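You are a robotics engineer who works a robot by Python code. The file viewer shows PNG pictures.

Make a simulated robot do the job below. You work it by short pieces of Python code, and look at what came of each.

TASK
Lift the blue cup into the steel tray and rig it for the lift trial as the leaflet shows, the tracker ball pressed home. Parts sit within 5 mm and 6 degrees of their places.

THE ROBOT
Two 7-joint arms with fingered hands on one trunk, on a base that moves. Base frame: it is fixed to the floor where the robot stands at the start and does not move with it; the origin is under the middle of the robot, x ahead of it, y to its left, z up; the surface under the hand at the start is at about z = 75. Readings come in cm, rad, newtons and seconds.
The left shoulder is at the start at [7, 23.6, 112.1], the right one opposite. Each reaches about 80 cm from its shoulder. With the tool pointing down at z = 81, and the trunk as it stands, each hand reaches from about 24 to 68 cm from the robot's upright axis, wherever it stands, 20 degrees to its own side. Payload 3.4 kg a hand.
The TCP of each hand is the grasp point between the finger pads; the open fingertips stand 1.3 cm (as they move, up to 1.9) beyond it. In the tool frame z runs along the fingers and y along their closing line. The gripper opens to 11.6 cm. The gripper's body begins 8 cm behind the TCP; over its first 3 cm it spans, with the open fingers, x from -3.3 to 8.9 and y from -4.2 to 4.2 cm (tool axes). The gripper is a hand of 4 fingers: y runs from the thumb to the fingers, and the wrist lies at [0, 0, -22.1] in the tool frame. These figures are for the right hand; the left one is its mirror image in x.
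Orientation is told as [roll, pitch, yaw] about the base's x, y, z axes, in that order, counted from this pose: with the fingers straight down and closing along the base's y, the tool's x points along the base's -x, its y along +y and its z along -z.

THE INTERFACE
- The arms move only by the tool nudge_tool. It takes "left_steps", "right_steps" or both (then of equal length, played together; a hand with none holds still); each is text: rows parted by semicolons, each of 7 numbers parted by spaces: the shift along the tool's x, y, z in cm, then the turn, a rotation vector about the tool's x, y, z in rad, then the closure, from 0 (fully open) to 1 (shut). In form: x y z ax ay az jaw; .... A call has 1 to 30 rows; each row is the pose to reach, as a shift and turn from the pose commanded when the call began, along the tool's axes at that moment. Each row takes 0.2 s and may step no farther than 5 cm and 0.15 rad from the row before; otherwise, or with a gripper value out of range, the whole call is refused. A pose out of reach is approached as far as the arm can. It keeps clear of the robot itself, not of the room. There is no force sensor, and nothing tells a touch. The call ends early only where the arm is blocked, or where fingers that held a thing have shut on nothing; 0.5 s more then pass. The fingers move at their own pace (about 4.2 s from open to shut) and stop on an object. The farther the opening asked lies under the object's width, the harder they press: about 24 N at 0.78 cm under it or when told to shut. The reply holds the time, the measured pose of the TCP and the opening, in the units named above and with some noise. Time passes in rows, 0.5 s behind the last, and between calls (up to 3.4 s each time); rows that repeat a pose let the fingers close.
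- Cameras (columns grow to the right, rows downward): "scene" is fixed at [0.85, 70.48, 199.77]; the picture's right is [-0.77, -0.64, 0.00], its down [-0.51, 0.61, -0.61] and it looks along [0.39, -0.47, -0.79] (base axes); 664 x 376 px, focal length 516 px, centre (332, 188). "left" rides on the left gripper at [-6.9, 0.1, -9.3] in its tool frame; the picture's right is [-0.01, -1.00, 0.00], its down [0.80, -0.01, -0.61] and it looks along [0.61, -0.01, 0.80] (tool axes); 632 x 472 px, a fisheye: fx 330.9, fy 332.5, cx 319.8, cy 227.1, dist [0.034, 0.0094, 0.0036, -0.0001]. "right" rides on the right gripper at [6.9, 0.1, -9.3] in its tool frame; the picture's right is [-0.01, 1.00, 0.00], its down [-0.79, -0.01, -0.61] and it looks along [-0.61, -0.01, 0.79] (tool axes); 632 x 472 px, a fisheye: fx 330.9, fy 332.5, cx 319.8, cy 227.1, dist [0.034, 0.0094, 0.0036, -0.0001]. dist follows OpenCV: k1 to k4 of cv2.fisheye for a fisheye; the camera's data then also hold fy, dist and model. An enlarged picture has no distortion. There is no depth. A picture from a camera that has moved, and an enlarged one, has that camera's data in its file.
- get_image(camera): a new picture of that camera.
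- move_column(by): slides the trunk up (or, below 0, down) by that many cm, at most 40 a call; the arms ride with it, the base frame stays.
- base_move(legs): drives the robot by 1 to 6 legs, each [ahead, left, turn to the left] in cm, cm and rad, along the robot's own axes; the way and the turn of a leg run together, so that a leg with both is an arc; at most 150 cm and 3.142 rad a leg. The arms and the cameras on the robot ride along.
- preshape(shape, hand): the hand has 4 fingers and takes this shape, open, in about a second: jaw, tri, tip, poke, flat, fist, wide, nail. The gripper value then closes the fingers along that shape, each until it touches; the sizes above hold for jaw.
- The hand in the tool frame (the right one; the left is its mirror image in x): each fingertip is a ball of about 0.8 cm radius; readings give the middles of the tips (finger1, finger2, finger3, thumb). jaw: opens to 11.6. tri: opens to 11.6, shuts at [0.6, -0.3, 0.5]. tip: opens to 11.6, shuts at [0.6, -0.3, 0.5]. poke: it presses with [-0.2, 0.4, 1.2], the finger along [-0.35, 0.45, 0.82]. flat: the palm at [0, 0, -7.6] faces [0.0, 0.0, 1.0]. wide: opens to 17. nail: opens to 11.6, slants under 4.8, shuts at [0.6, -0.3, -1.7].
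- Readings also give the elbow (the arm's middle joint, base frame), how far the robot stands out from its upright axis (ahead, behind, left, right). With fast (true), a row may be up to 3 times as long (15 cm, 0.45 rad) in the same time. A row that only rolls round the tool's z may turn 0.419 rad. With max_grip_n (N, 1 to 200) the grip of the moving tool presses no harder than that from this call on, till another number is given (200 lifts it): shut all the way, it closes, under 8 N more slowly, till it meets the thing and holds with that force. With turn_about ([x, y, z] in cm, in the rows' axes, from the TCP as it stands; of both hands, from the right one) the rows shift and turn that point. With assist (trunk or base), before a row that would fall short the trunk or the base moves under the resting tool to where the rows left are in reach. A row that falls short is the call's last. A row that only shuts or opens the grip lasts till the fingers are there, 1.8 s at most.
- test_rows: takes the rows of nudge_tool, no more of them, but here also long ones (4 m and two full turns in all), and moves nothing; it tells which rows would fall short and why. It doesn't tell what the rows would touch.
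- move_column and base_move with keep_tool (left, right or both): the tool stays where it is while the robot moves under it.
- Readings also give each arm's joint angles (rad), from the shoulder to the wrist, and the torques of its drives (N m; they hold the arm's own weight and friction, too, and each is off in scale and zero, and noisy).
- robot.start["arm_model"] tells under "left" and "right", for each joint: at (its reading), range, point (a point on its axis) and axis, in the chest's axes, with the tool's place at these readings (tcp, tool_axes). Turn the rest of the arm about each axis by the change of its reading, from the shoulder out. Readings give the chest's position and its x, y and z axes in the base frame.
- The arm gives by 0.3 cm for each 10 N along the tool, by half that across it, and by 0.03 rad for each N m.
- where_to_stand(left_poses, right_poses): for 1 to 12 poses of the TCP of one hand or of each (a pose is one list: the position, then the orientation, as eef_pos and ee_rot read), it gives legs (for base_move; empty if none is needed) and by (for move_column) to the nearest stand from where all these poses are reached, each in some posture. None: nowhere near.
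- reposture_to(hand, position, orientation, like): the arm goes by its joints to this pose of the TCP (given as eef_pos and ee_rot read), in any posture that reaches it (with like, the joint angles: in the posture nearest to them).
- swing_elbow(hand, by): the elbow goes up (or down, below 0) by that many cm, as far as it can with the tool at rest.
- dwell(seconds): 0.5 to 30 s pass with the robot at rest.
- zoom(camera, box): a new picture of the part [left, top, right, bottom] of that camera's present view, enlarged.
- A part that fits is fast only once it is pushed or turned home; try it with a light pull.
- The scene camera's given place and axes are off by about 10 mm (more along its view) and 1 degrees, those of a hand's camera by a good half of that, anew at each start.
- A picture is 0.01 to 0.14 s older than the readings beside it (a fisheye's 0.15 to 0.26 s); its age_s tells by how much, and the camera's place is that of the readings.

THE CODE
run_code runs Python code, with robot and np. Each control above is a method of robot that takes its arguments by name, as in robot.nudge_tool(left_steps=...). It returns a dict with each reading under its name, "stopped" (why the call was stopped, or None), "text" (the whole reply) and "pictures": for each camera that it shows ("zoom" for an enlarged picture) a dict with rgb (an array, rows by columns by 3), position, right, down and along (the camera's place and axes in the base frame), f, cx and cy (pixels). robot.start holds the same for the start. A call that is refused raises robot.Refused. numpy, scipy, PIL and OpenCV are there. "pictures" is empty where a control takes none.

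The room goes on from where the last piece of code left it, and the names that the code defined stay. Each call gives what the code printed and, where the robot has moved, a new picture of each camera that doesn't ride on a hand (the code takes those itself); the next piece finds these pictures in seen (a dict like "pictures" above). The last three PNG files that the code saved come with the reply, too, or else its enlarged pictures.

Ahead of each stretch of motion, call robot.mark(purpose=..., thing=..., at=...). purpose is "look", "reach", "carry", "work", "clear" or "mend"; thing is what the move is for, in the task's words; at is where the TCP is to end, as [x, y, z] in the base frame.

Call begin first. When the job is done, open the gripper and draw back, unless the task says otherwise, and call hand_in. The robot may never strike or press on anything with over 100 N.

Request:
begin()

```text
The code runs in /workdir/runs/start0.
time_s: 0.0
left_eef_pos: [40.3, 26.82, 106.57]
left_ee_rot: [-0.001, 0.002, 0.0]
left_grip_width: 11.59
left_shape: jaw
left_fingertips: [[-1.91, 6.57, 0.43], [1.97, 6.67, 0.48], [1.88, -6.62, 0.49], [-1.85, -6.53, 0.47]]
left_joint angles: [1.716, 1.1, -1.192, 1.953, 1.84, -2.011, 2.498]
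left_joint torques: [8.95, -0.56, 5.54, -1.0, 0.08, 0.01, 0.02]
left_elbow: [21.57, 46.88, 115.61]
right_eef_pos: [54.61, -8.35, 99.36]
right_ee_rot: [0.0, 0.001, -0.002]
right_grip_width: 11.58
right_shape: jaw
right_fingertips: [[1.8, 6.58, 0.51], [-1.9, 6.63, 0.57], [-1.89, -6.52, 0.54], [1.83, -6.5, 0.48]]
right_joint angles: [1.417, 0.244, -0.997, 1.234, 1.222, -2.014, -0.705]
right_joint torques: [12.8, -0.18, 4.8, 1.69, 0.05, -0.02, -0.04]
right_elbow: [34.03, -27.76, 109.46]
trunk travel left (down, up): [-62.7, 31.3]
robot x, y, heading: [0.09, -0.09, 0.001]
stands out: [59.5, 26.3, 54.0, 35.5]
chest position: [0.34, 0.11, 112.01]
chest axes: [[1.0, 0.0, -0.003], [0.0, 1.0, -0.0009], [0.003, 0.0009, 1.0]]
at 0 s; pictures: scene
```

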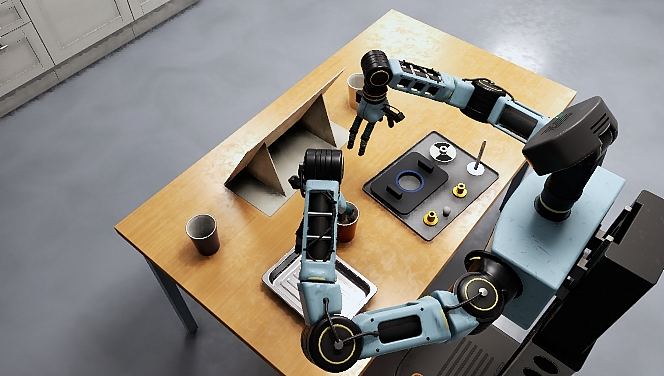

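```python
from PIL import Image
import os
print(robot.start.keys())
def save(p,name): Image.fromarray(p['rgb']).save(name)
L=robot.get_image(camera='left'); R=robot.get_image(camera='right')
print(L['text'])
pL0=L['pictures']['left'];pR0=R['pictures']['right']
save(pL0,'l.png');save(pR0,'r.png')
z=robot.zoom(camera='scene',box=[350,120,510,250]);pz0=z['pictures']['zoom'];save(pz0,'z.png')
print({k:v for k,v in pz0.items() if k!='rgb'},pz0['rgb'].shape)
print({k:v for k,v in pL0.items() if k!='rgb'})
print(robot.start['arm_model'])
```

```text
dict_keys(['stopped', 'text', 'time_s', 'left_eef_pos', 'left_ee_rot', 'left_grip_width', 'left_shape', 'left_fingertips', 'left_joint angles', 'left_joint torques', 'left_elbow', 'right_eef_pos', 'right_ee_rot', 'right_grip_width', 'right_shape', 'right_fingertips', 'right_joint angles', 'right_joint torques', 'right_elbow', 'trunk travel left (down, up)', 'robot x, y, heading', 'stands out', 'chest position', 'chest axes', 'pictures', 'arm_model'])
taken
{'position': array([  0.85,  70.48, 199.77]), 'right': array([-0.7662, -0.6426,  0.    ]), 'down': array([-0.5093,  0.6072, -0.6098]), 'along': array([ 0.3919, -0.4672, -0.7925]), 'f': 1494.0, 'cx': 48.6, 'cy': 196.7, 'age_s': 0.055} (376, 664, 3)
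{'position': array([ 47.29,  26.93, 115.87]), 'right': array([ 0.0106, -1.    ,  0.0013]), 'down': array([-0.7939, -0.0076,  0.6079]), 'along': array([-0.6079, -0.0075, -0.794 ]), 'f': 330.9, 'cx': 319.8, 'cy': 227.1, 'fy': 332.5, 'dist': array([ 0.034 ,  0.0094,  0.0036, -0.0001]), 'model': 'fisheye', 'age_s': 0.245}
{'left': {'at': [1.71601, 1.10008, -1.19119, 1.95233, 1.84028, -2.01079, 2.49722], 'range': [[-1.15192, 2.96706], [-0.40143, 2.56563], [-2.56563, 2.56563], [0.03491, 2.51327], [-2.86234, 2.86234], [-2.00713, 2.00713], [-3.00197, 3.00197]], 'point': [[6.66, 16.82, 0.04], [6.66, 23.51, 0.05], [10.34, 30.82, 0.61], [21.12, 46.68, 3.3], [28.39, 41.57, 8.16], [39.58, 26.65, 17.0], [39.61, 26.65, 11.5]], 'axis': [[0.0, -1.0, -0.0009], [-0.1477, -0.0009, 0.989], [-0.4486, -0.8912, -0.0678], [0.4638, -0.1673, -0.87], [-0.542, 0.7232, -0.4281], [-0.799, -0.6014, -0.0042], [-0.0048, -0.0006, 1.0]], 'slides': [False, False, False, False, False, False, False], 'tcp': [39.69, 26.66, -5.14], 'tool_axes': [[-1.0, -0.0008, -0.0048], [-0.0008, 1.0, 0.0006], [0.0048, 0.0006, -1.0]]}, 'right': {'at': [1.41773, 0.24382, -0.99571, 1.23325, 1.22121, -2.01376, -0.70564], 'range': [[-1.15192, 2.96706], [-0.40143, 2.56563], [-2.56563, 2.56563], [0.03491, 2.51327], [-2.86234, 2.86234], [-2.00713, 2.00713], [-3.00197, 3.00197]], 'point': [[6.66, -17.02, 0.01], [6.66, -23.71, 0.01], [14.54, -25.69, -1.18], [33.71, -27.97, -2.51], [41.71, -22.72, 0.81], [53.75, -8.52, 9.71], [53.78, -8.52, 4.21]], 'axis': [[0.0, -1.0, -0.0009], [-0.1494, 0.0009, -0.9888], [0.9595, -0.2413, -0.1452], [-0.0044, -0.5285, 0.8489], [0.5835, 0.6881, 0.4314], [0.7615, -0.6482, 0.0039], [0.0051, -0.0001, -1.0]], 'slides': [False, False, False, False, False, False, False], 'tcp': [53.86, -8.52, -12.43], 'tool_axes':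 [[-1.0, -0.0005, -0.0051], [-0.0005, 1.0, -0.0001], [0.0051, -0.0001, -1.0]]}}
at 0 s; pictures: l.png, r.png, z.png
```

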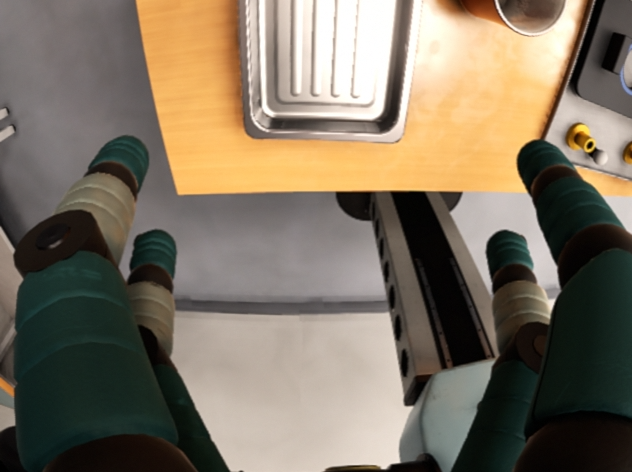

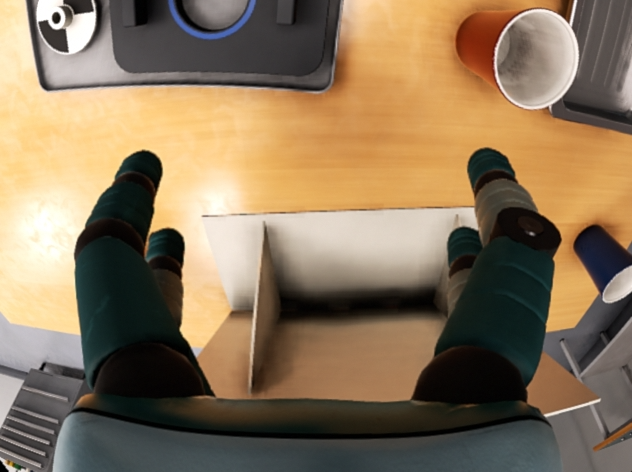

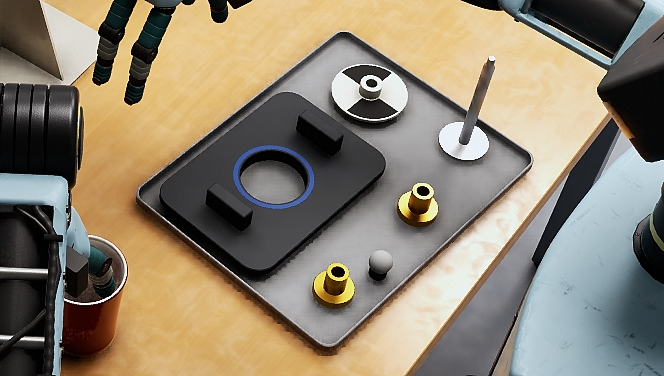

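```python
z=robot.zoom(camera='scene',box=[190,50,400,230]);save(z['pictures']['zoom'],'z1.png')
z=robot.zoom(camera='scene',box=[160,190,400,340]);save(z['pictures']['zoom'],'z2.png')
S0=robot.get_image(camera='scene')['pictures']['scene']
Image.fromarray(S0['rgb']).resize((1328,752),Image.LANCZOS).save('s.png')
```

```text
at 0 s; pictures: z1.png, z2.png, s.png
```

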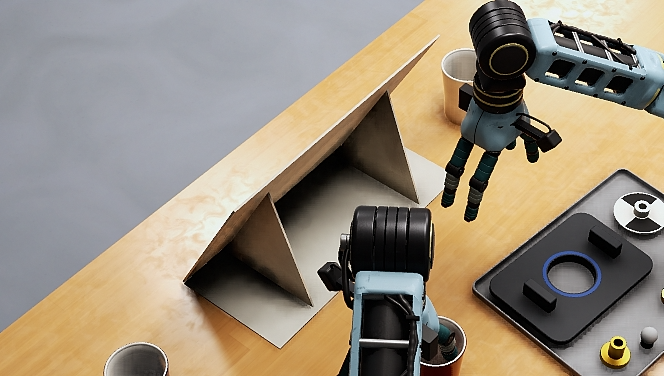

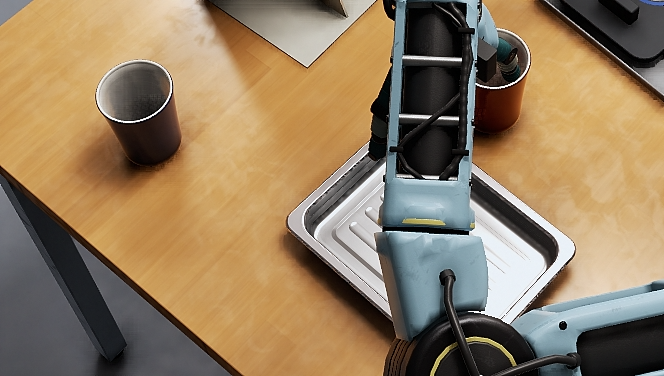

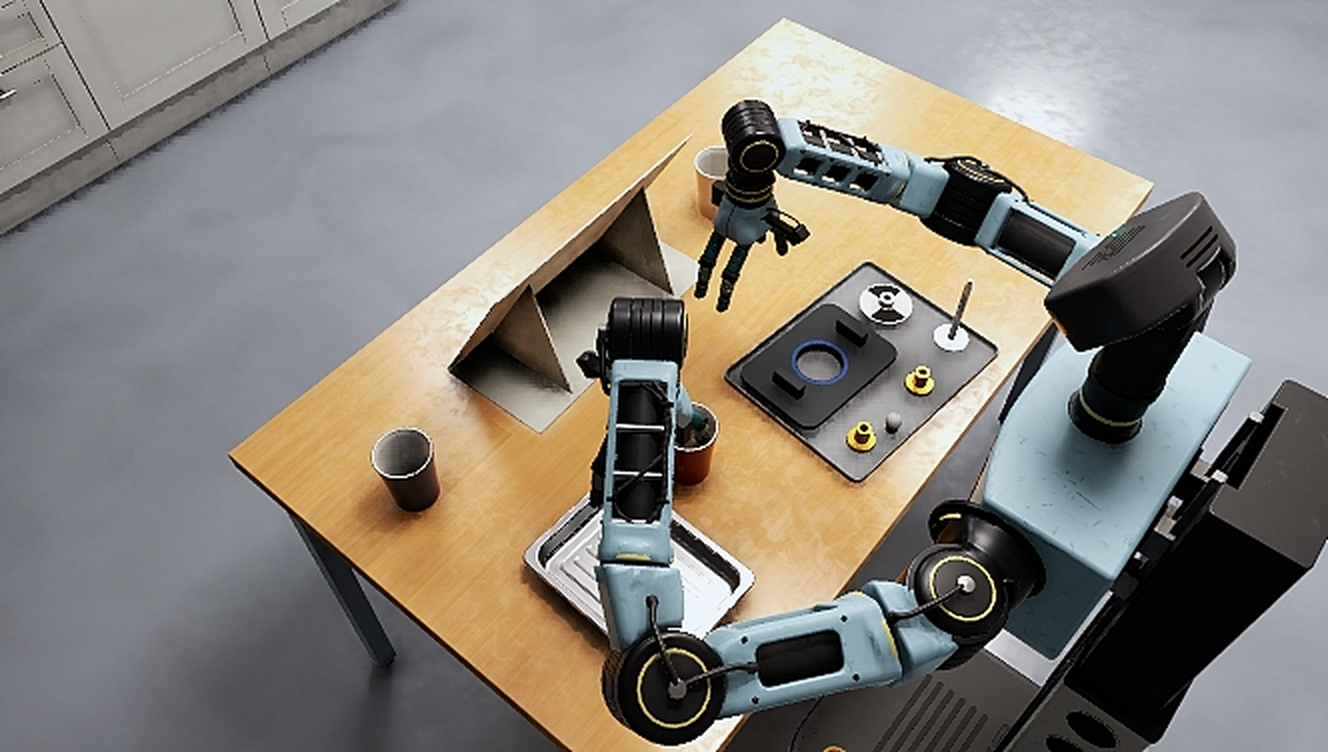

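```python
import cv2
from scipy.spatial.transform import Rotation as Rot
np.set_printoptions(precision=2,suppress=True,linewidth=150)
def ray(p,u,v):
    if p.get('model')=='fisheye':
        K=np.array([[p['f'],0,p['cx']],[0,p['fy'],p['cy']],[0,0,1]])
        xd=(u-p['cx'])/p['f'];yd=(v-p['cy'])/p['fy'];td=np.hypot(xd,yd);t=td;k=p['dist']
        for i in range(20): t=td/(1+k[0]*t**2+k[1]*t**4+k[2]*t**6+k[3]*t**8)
        s=np.sin(t)/max(td,1e-9); d=np.array([xd*s,yd*s,np.cos(t)])
    else:
        d=np.array([(u-p['cx'])/p['f'],(v-p['cy'])/p.get('fy',p['f']),1.])
    d=d[0]*np.array(p['right'])+d[1]*np.array(p['down'])+d[2]*np.array(p['along'])
    return np.array(p['position'],float),d/np.linalg.norm(d)
def onz(p,u,v,z):
    o,d=ray(p,u,v);return o+d*(z-o[2])/d[2]
def proj(p,X):
    X=np.atleast_2d(np.array(X,float))-np.array(p['position'])
    x=X@np.array(p['right']);y=X@np.array(p['down']);z=X@np.array(p['along'])
    if p.get('model')=='fisheye':
        r=np.hypot(x,y);t=np.arctan2(r,z);k=p['dist'];td=t*(1+k[0]*t**2+k[1]*t**4+k[2]*t**6+k[3]*t**8)
        return np.c_[p['cx']+p['f']*td*x/np.maximum(r,1e-9),p['cy']+p['fy']*td*y/np.maximum(r,1e-9)]
    return np.c_[p['cx']+p['f']*x/z,p['cy']+p.get('fy',p['f'])*y/z]
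def tri(*obs):
    A=np.zeros((3,3));b=np.zeros(3);rs=[ray(*o) for o in obs]
    for o,d in rs:
        M=np.eye(3)-np.outer(d,d);A+=M;b+=M@o
    X=np.linalg.solve(A,b)
    return X,[round(float(np.linalg.norm(np.cross(X-o,d))),2) for o,d in rs]
for n,(u,v) in dict(tabA=(230,457),tabB=(783,18),tabC=(1153,182),base1=(541,433),base2=(449,372),base3=(698,260),cupblue=(417,495),red=(690,470),white=(718,205),trayL=(523,560),trayR=(756,578),mat1=(723,380),mat2=(868,261),mat3=(1000,351),mat4=(858,484)).items():
    print(n,onz(S0,u/2,v/2,75))
print('base3',onz(pR0,202,216,75), tri((pR0,202,216),(S0,349,130)))
print('top left corner',tri((pR0,600,400),(S0,509/2,289/2)))
print('gusset',tri((pR0,250,396),(S0,641/2,185/2)),tri((pR0,265,222),(S0,671/2,290/2)))
print('red',tri((pR0,537,58),(S0,692/2,428/2)))
print('blue',tri((pR0,622,285),(S0,403/2,453/2)))
```

```text
tabA [100.91  48.27  75.  ]
tabB [103.93 -90.89  75.  ]
tabC [ 23.83 -92.47  75.  ]
base1 [69.57 16.54 75.  ]
base2 [88.23 17.45 75.  ]
base3 [ 73.9  -25.43  75.  ]
cupblue [75.54 35.25 75.  ]
red [48.86  7.49 75.  ]
white [ 79.54 -38.01  75.  ]
trayL [57.03 32.91 75.  ]
trayR [31.51 14.96 75.  ]
mat1 [55.19 -8.25 75.  ]
mat2 [ 52.04 -43.46  75.  ]
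mat3 [ 25.72 -40.36  75.  ]
mat4 [29.23 -5.93 75.  ]
base3 [ 71.21 -23.74  75.  ] (array([ 72.42, -24.3 ,  75.28]), [1.2, 1.2])
top left corner (array([ 72.46,  15.48, 102.01]), [0.81, 0.81])
gusset (array([ 77.56, -15.46,  95.78]), [0.4, 0.4]) (array([ 70.91, -15.12,  77.68]), [0.51, 0.51])
red (array([49.21,  7.54, 85.58]), [0.41, 0.41])
blue (array([75.83, 34.96, 85.33]), [0.17, 0.17])
at 0 s; pictures: none, as the robot has not moved
```

```python
def zoom(cam,box,name=None):
    p=robot.zoom(camera=cam,box=[int(round(b)) for b in box])['pictures']['zoom']
    if name: save(p,name)
    return p
za=zoom('scene',[310,62,420,124],'z1.png')
zb=zoom('right',[540,215,632,315],'z2.png')
zc=zoom('scene',[148,204,258,266],'z3.png')
print({k:v for k,v in zb.items() if k!='rgb'},zb['rgb'].shape)
```

```text
{'position': array([ 47.63,  -8.28, 108.56]), 'right': array([ 0.01,  1.  , -0.  ]), 'down': array([ 0.8 , -0.01,  0.6 ]), 'along': array([ 0.6 , -0.01, -0.8 ]), 'f': 1135.3, 'cx': -871.6, 'cy': 133.5, 'age_s': 0.203} (632, 632, 3)
at 0 s; pictures: z1.png, z2.png, z3.png
```

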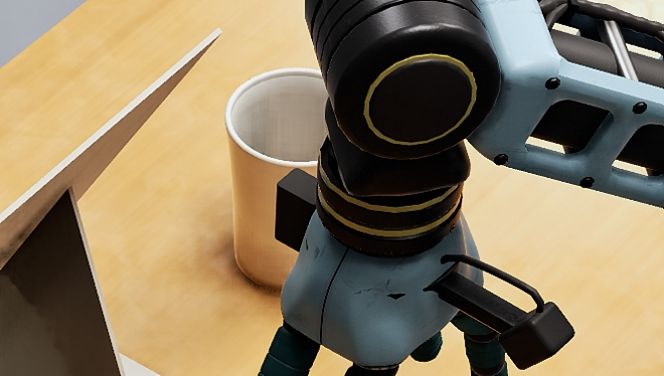

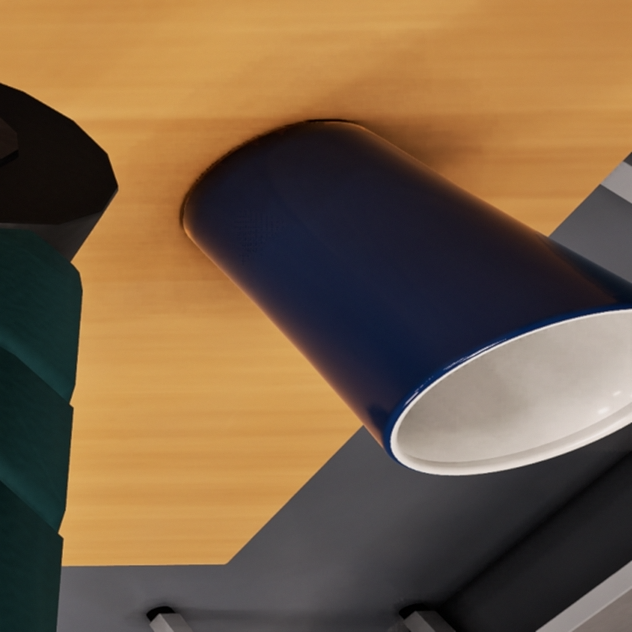

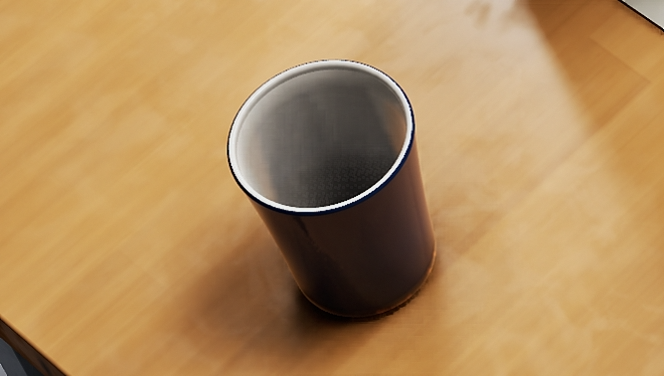

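```python
zp1=zoom('scene',[400,125,510,187],'z1.png')
zp2=zoom('scene',[390,172,500,234],'z2.png')
zp3=zoom('scene',[350,150,466,216],'z3.png')
AM=robot.start['arm_model']
R0=np.diag([-1.,1,-1])
def rpy2R(r): return Rot.from_euler('xyz',r).as_matrix()@R0
def R2rpy(R): return Rot.from_matrix(R@R0.T).as_euler('xyz')
def fk(h,q,full=False):
    m=AM[h];R=np.eye(3);t=np.zeros(3);pts=[]
    for i in range(7):
        a=np.array(m['axis'][i]);a/=np.linalg.norm(a);p=np.array(m['point'][i])
        pts.append(R@p+t)
        Ri=Rot.from_rotvec(a*(q[i]-m['at'][i])).as_matrix()
        t=R@(p-Ri@p)+t;R=R@Ri
    P=R@np.array(m['tcp'])+t;T=R@np.array(m['tool_axes']).T
    return (P,T,np.array(pts)) if full else (P,T)
for h in ['left','right']:
    q=np.array(AM[h]['at']);q[3]=0.035
    P,T,pts=fk(h,q,True);print(h,np.linalg.norm(pts[5]-pts[1]))
    for e in [0.2,0.3,0.5,2.5]:
        q[3]=e;P,T,pts=fk(h,q,True);print(e,np.linalg.norm(pts[5]-pts[1]))
```

```text
left 57.801789062594736
0.2 57.9949500831842
0.3 57.92050008879675
0.5 57.33899605062291
2.5 23.807196883648952
right 57.78831712806676
0.2 57.98240505126425
0.3 57.90855835845004
0.5 57.3283478802345
2.5 23.812607841879952
at 0 s; pictures: z1.png, z2.png, z3.png
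```

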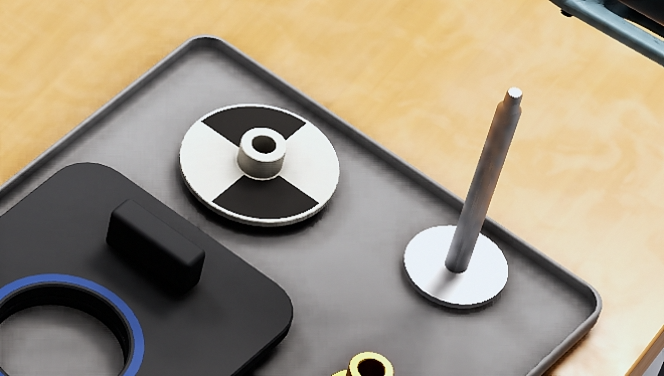

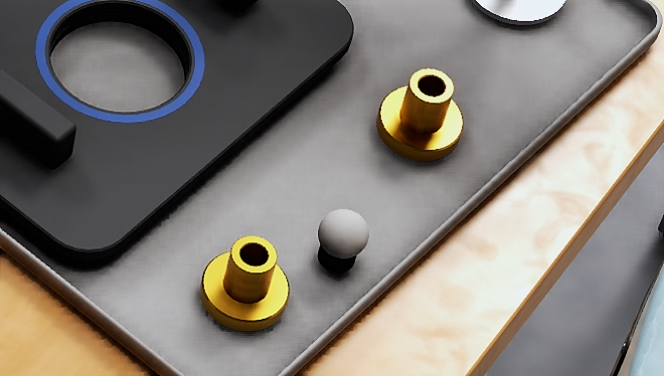

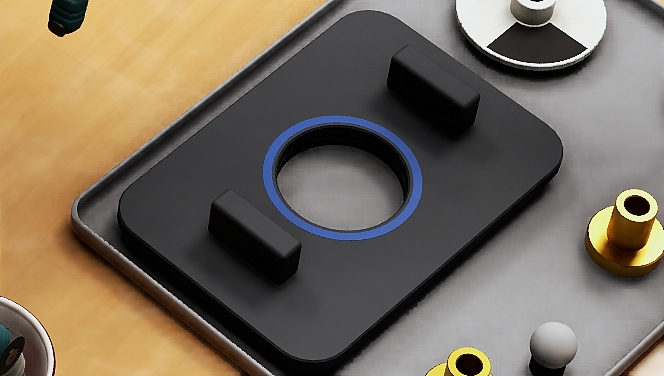

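```python
from scipy.spatial.transform import Slerp
from scipy.interpolate import PchipInterpolator
state={k:v for k,v in robot.start.items()}
cmd={h:dict(p=np.array(robot.start[h+'_eef_pos'],float),R=rpy2R(robot.start[h+'_ee_rot']),g=0.0) for h in['left','right']}
def meas(h,s=None):
    s=s or state
    return np.array(s[h+'_eef_pos'],float),rpy2R(s[h+'_ee_rot'])
def rowtxt(h,poses):
    c=cmd[h];out=[]
    for p,R,g in poses:
        d=c['R'].T@(p-c['p']);r=Rot.from_matrix(c['R'].T@R).as_rotvec()
        out.append(' '.join('%.3f'%x for x in d)+' '+' '.join('%.5f'%x for x in r)+' %.4f'%min(1,max(0,g)))
    return '; '.join(out)
def ang(A,B): return np.linalg.norm(Rot.from_matrix(A.T@B).as_rotvec())
def path(h,wps,v=3.5,w=0.13,n=None,smooth=0.12,ease=True):
    """wps: list of (p,R,g[,v]); None keeps the former value. Rounded corners, eased ends."""
    c=cmd[h];P=[c['p']];Rs=[c['R']];G=[c['g']];T=[0]
    for wp in wps:
        p,R,g=wp[:3];vv=wp[3] if len(wp)>3 else v
        p=P[-1] if p is None else np.array(p,float);R=Rs[-1] if R is None else R;g=G[-1] if g is None else g
        T.append(T[-1]+max(np.linalg.norm(p-P[-1])/vv,ang(Rs[-1],R)/w,0.3));P.append(p);Rs.append(R);G.append(g)
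    T=np.array(T);N=400;ts=np.linspace(0,T[-1],N)
    Pd=np.array([np.interp(ts,T,np.array(P)[:,i]) for i in range(3)]).T
    if len(wps)>1 and smooth>0:
        k=max(1,int(N*smooth/2));ext=np.vstack([2*Pd[0]-Pd[k:0:-1],Pd,2*Pd[-1]-Pd[-2:-k-2:-1]])
        Pd=np.array([np.convolve(ext[:,i],np.ones(2*k+1)/(2*k+1),'valid') for i in range(3)]).T
    sl=Slerp(T,Rot.from_matrix(Rs))
    if n is None: n=int(np.ceil(T[-1]+(1 if ease and T[-1]>2 else 0)))
    wts=np.ones(n)
    if ease and n>3: wts[0]=0.55;wts[-1]=0.45
    s=np.cumsum(wts)/wts.sum()*T[-1];s=np.minimum(s,T[-1])
    return [(np.array([np.interp(t,ts,Pd[:,i]) for i in range(3)]),sl(t).as_matrix(),float(np.interp(t,T,G))) for t in s]
def report(hs=('left','right')):
    s=state
    print('t',s['time_s'],'stopped',s['stopped'],'base',s['robot x, y, heading'],'chest',s['chest position'])
    for h in hs:
        p,R=meas(h)
        print(h,'pos',p,'rot',s[h+'_ee_rot'],'err',p-cmd[h]['p'],'angerr %.3f'%ang(R,cmd[h]['R']),'w',s[h+'_grip_width'])
        print('   q',s[h+'_joint angles'],'tq',s[h+'_joint torques'],'elbow',s[h+'_elbow'])
def upd(r):
    state.update({k:v for k,v in r.items() if k!='pictures'});return r
def run(left=None,right=None,quiet=False,**kw):
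    a={}
    if left: a['left_steps']=rowtxt('left',left)
    if right: a['right_steps']=rowtxt('right',right)
    r=upd(robot.nudge_tool(**a,**kw))
    for h,ps in(('left',left),('right',right)):
        if ps: cmd[h]=dict(p=ps[-1][0].copy(),R=ps[-1][1].copy(),g=ps[-1][2])
    if r['stopped']: print('STOPPED',r['text'])
    if not quiet: report([h for h,ps in(('left',left),('right',right)) if ps])
    return r
def test(left=None,right=None):
    a={}
    if left: a['left_steps']=rowtxt('left',left)
    if right: a['right_steps']=rowtxt('right',right)
    r=robot.test_rows(**a);print(r['text']);return r
def unit(v): v=np.array(v,float);return v/np.linalg.norm(v)
W=np.array([61.0,18,125.])
a=unit([17,-17,-34]);up=unit(np.array([1,0,0])-a[0]*a)
zt=unit(0.8*a+0.61*up);xt=unit(0.61*a-0.8*up);yt=np.cross(zt,xt)
Rl=np.c_[xt,yt,zt];Pl=W+22.1*zt
print(Pl,R2rpy(Rl),'cam',Pl+Rl@[-6.9,0.1,-9.3])
pl=path('left',[([58,20,113],Slerp([0,1],Rot.from_matrix([cmd['left']['R'],Rl]))(0.6).as_matrix(),0),(Pl,Rl,0)])
print(len(pl));test(left=pl);
```

```text
[ 80.41  13.27 115.54] [-0.81 -0.9   0.69] cam [ 75.54  18.06 124.9 ]
14
every row is in reach
left fingertips at the last pose, as now bent (base frame): [[81.7, 19.8, 114.1], [79.8, 18.3, 111.1], [79.8, 6.5, 117.0], [81.7, 8.0, 120.0]]
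at 0 s; pictures: scene
```

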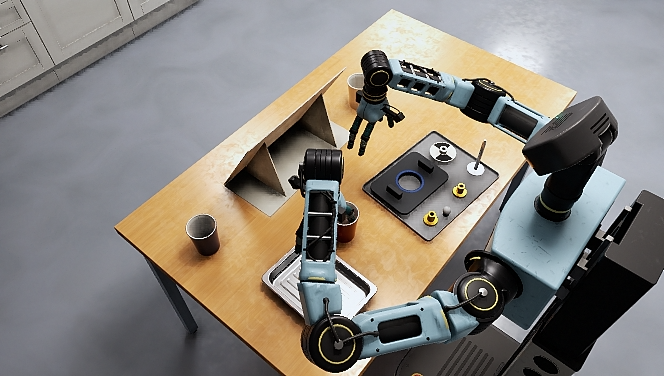

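```python
robot.mark(purpose='look',thing='leaflet',at=[float(x) for x in Pl])
run(left=pl)
pL1=robot.get_image(camera='left')['pictures']['left'];save(pL1,'l.png')
```

```text
t 4.0 stopped None base [0.09, -0.09, 0.001] chest [0.35, 0.04, 111.95]
left pos [ 80.33  13.34 115.83] rot [-0.801, -0.903, 0.682] err [-0.08  0.07  0.29] angerr 0.004 w 11.59
   q [1.682, 0.293, -1.227, 0.794, 1.072, -0.82, 2.407] tq [16.46, -0.37, 4.77, 0.9, -0.06, 0.64, -0.06] elbow [33.74, 28.86, 115.65]
at 4 s; pictures: scene, l.png
```

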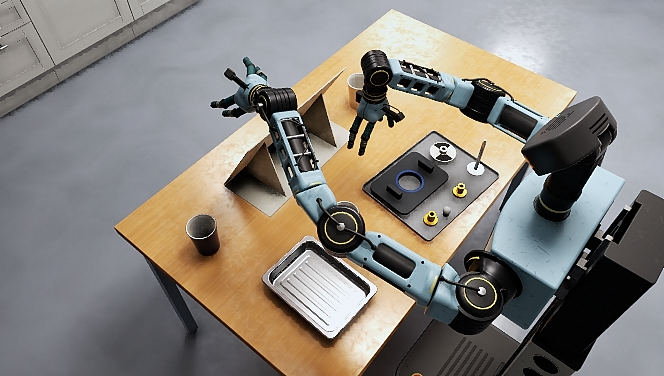

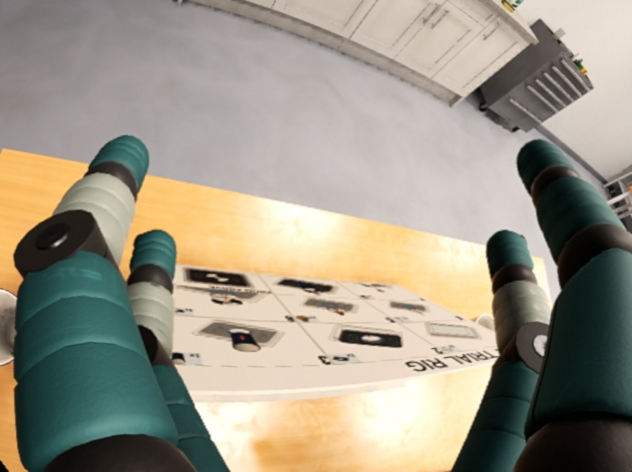

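```python
def tiles(cam,x0,y0,x1,y1,s=80):
    out=[]
    for y in np.linspace(y0,y1-s,max(1,int(np.ceil((y1-y0-s)/(s*0.85)))+1)):
        for x in np.linspace(x0,x1-s,max(1,int(np.ceil((x1-x0-s)/(s*0.85)))+1)):
            out.append(zoom(cam,[x,y,x+s,y+s]))
    return out
def rect(ps,O,U,V,wcm,hcm,ppc):
    us=np.arange(int(wcm*ppc))/ppc;vs=np.arange(int(hcm*ppc))/ppc
    X=(np.array(O)[None,None]+us[None,:,None]*np.array(U)+vs[:,None,None]*np.array(V)).reshape(-1,3)
    best=np.full((len(vs),len(us)),0.);img=np.zeros((len(vs),len(us),3),np.uint8)
    for p in ps:
        uv=proj(p,X).reshape(len(vs),len(us),2).astype(np.float32);H,Wd=p['rgb'].shape[:2]
        m=np.minimum(np.minimum(uv[...,0],Wd-uv[...,0]),np.minimum(uv[...,1],H-uv[...,1]))
        im=cv2.remap(p['rgb'],uv[...,0],uv[...,1],cv2.INTER_CUBIC);k=m>best;img[k]=im[k];best[k]=m[k]
    return img
T1=tiles('left',150,255,520,405)
print(len(T1),T1[0]['f'],state['time_s'])
U=unit([-0.1,0.995,0]);Nh=unit([0.995,0.1,0]);V=unit(Nh*0.5+np.array([0,0,-0.866]))
O=np.array([72.5,19,102])-U*56
im=rect(T1,O-V*3,U,V,62,38,24);Image.fromarray(im).save('leaf.png')
zoom('left',[150,230,520,420],'z1.png');
```

```text
18 2114.5 4.0
at 4 s; pictures: leaf.png, z1.png
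```

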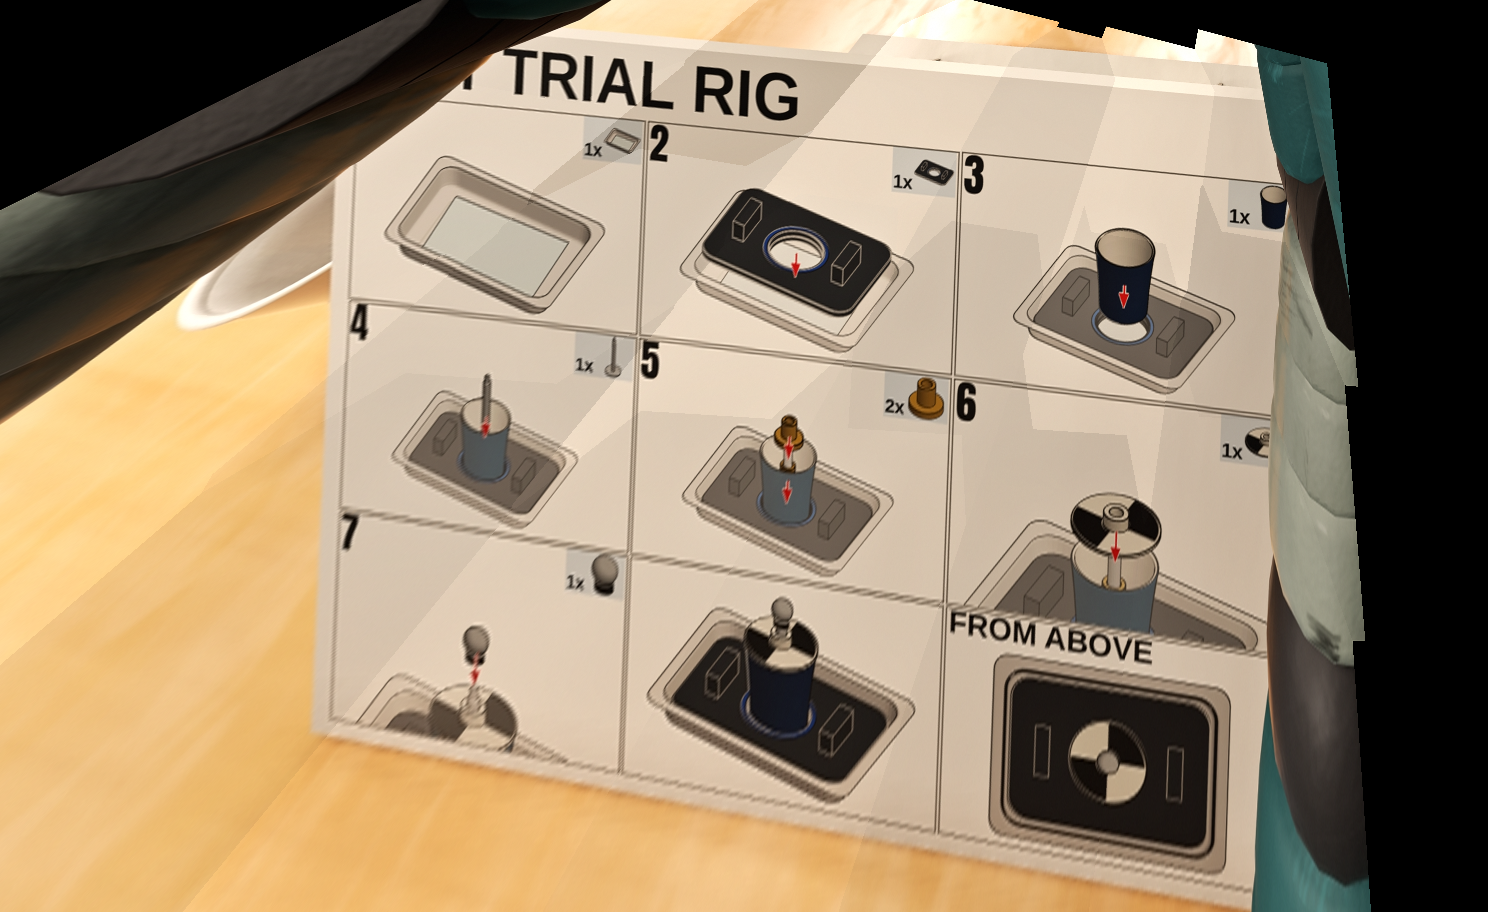

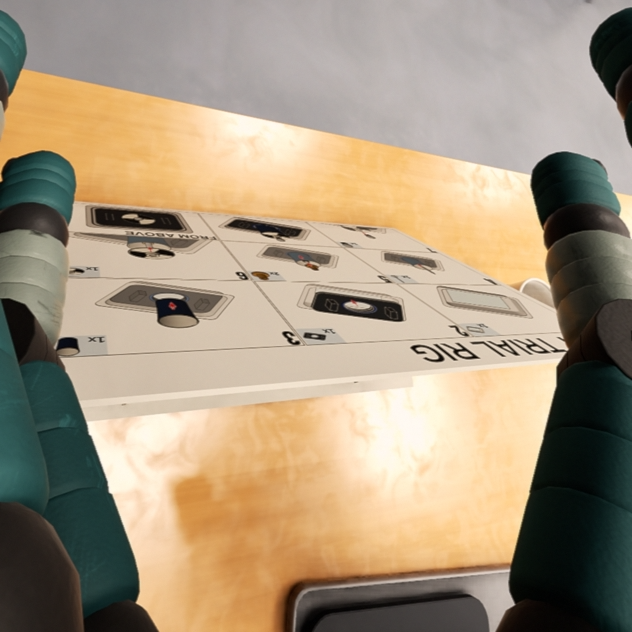

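```python
big=rect(T1,O-V*3,U,V,62,40,48)
src=np.float32([[647,122],[960,153],[640,337],[953,376],[629,554],[945,604],[621,773],[937,832],[349,298],[340,509],[330,719]])*2
cw,ch=600,420
dst=np.float32([[1,0],[2,0],[1,1],[2,1],[1,2],[2,2],[1,3],[2,3],[0,1],[0,2],[0,3]])*np.float32([cw,ch])+20
Hh,_=cv2.findHomography(src,dst)
flat=cv2.warpPerspective(big,Hh,(3*cw+40,3*ch+40),flags=cv2.INTER_CUBIC)
Image.fromarray(flat).save('leaf.png')
Image.fromarray(flat[2*ch:,cw:]).resize((1860,690),Image.LANCZOS).save('leaf2.png')
Image.fromarray(flat[ch:,:cw+40]).resize((960,1320),Image.LANCZOS).save('leaf3.png')
```

```text
at 4 s; pictures: leaf.png, leaf2.png, leaf3.png
```

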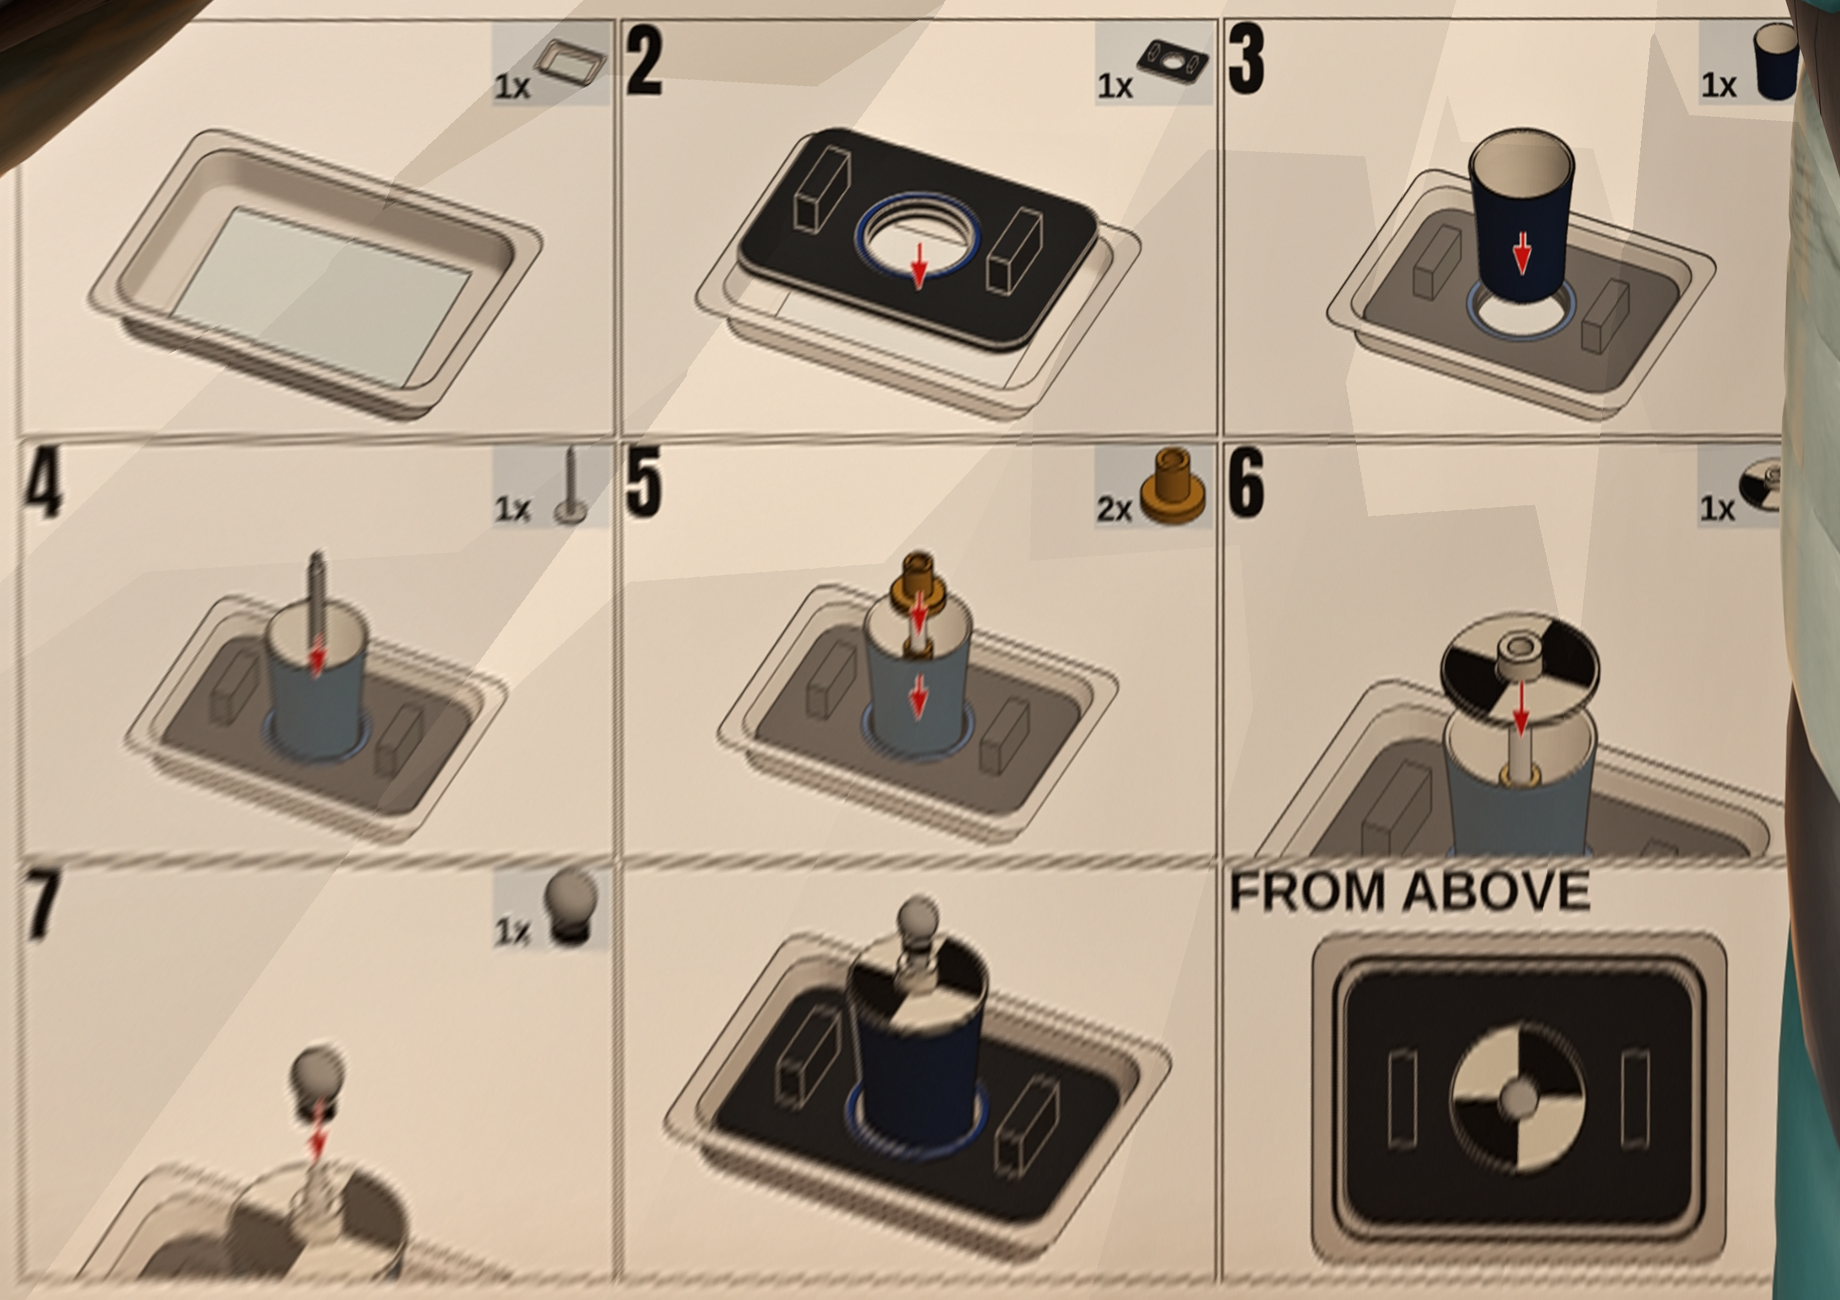

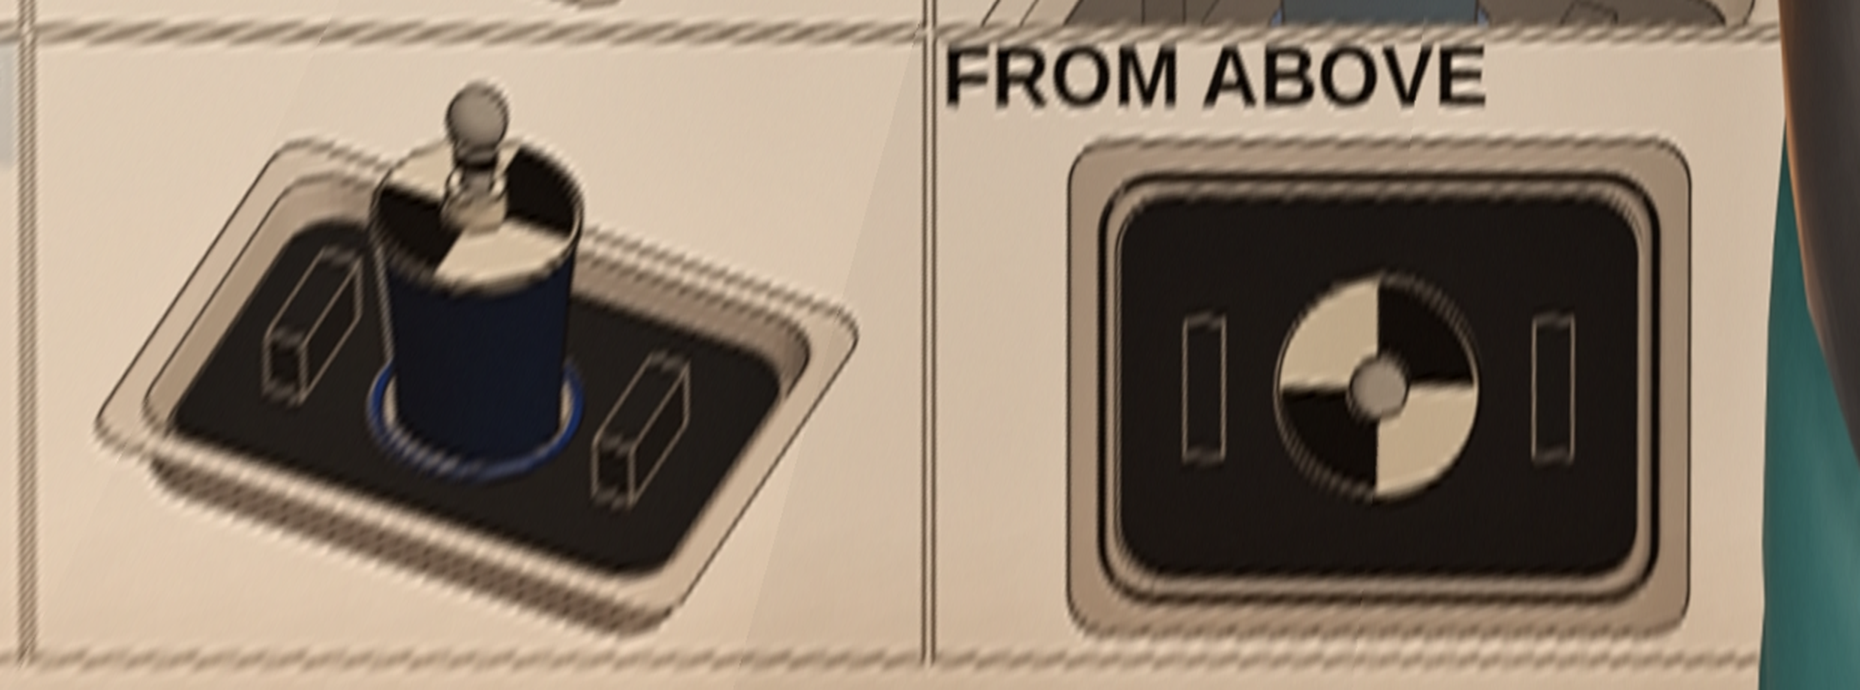

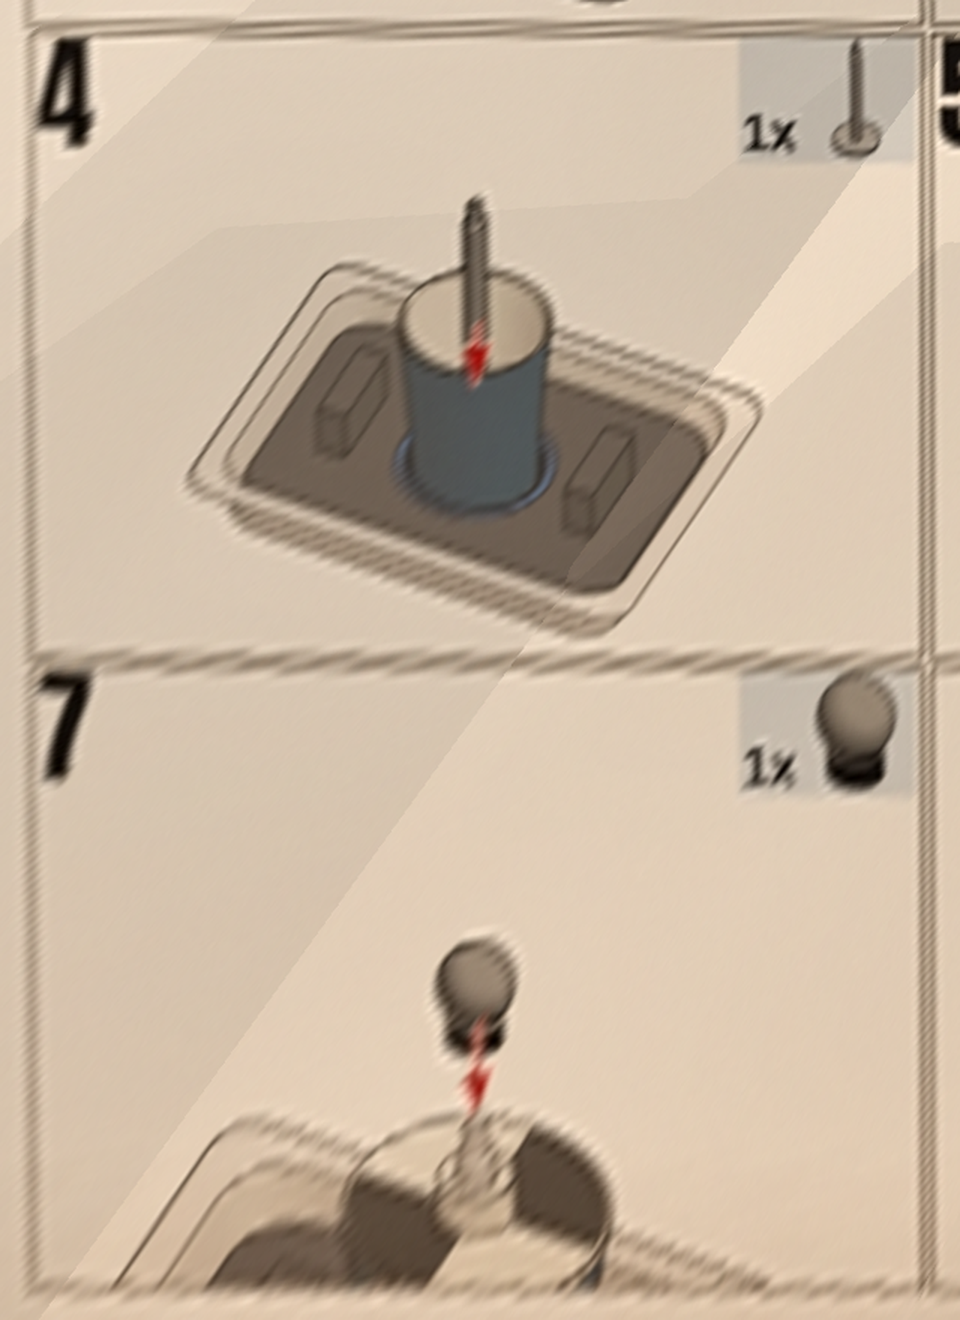

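```python
def avgpose(ps):
    P=np.mean([p['position'] for p in ps],0)
    Rm=Rot.from_matrix([np.c_[p['right'],p['down'],p['along']] for p in ps]).mean().as_matrix()
    return P,Rm
print(np.std([p['position'] for p in T1],0),np.std([p['along'] for p in T1],0)*1000)
def montage(ims,name,cols=2):
    ims=[i['rgb'] if isinstance(i,dict) else i for i in ims]
    h=max(i.shape[0] for i in ims);w=max(i.shape[1] for i in ims);rows=-(-len(ims)//cols)
    M=np.zeros((rows*h,cols*w,3),np.uint8)
    for k,i in enumerate(ims): M[k//cols*h:k//cols*h+i.shape[0],k%cols*w:k%cols*w+i.shape[1]]=i
    Image.fromarray(M).save(name)
zt=zoom('scene',[225,232,415,340])
zfl=zoom('scene',[185,55,300,120]);zfr=zoom('scene',[320,98,430,160])
montage([zt,zfl,zfr],'a.png')
zr1=zoom('right',[20,0,130,110]);zr2=zoom('right',[100,0,350,120])
montage([zr1,zr2],'b.png')
fr=[zoom('right',b) for b in ([100,130,180,210],[125,205,205,285],[450,130,530,210],[425,205,505,285])]
montage(fr,'c.png')
```

```text
[0. 0. 0.] [0. 0. 0.]
at 4 s; pictures: a.png, b.png, c.png
```

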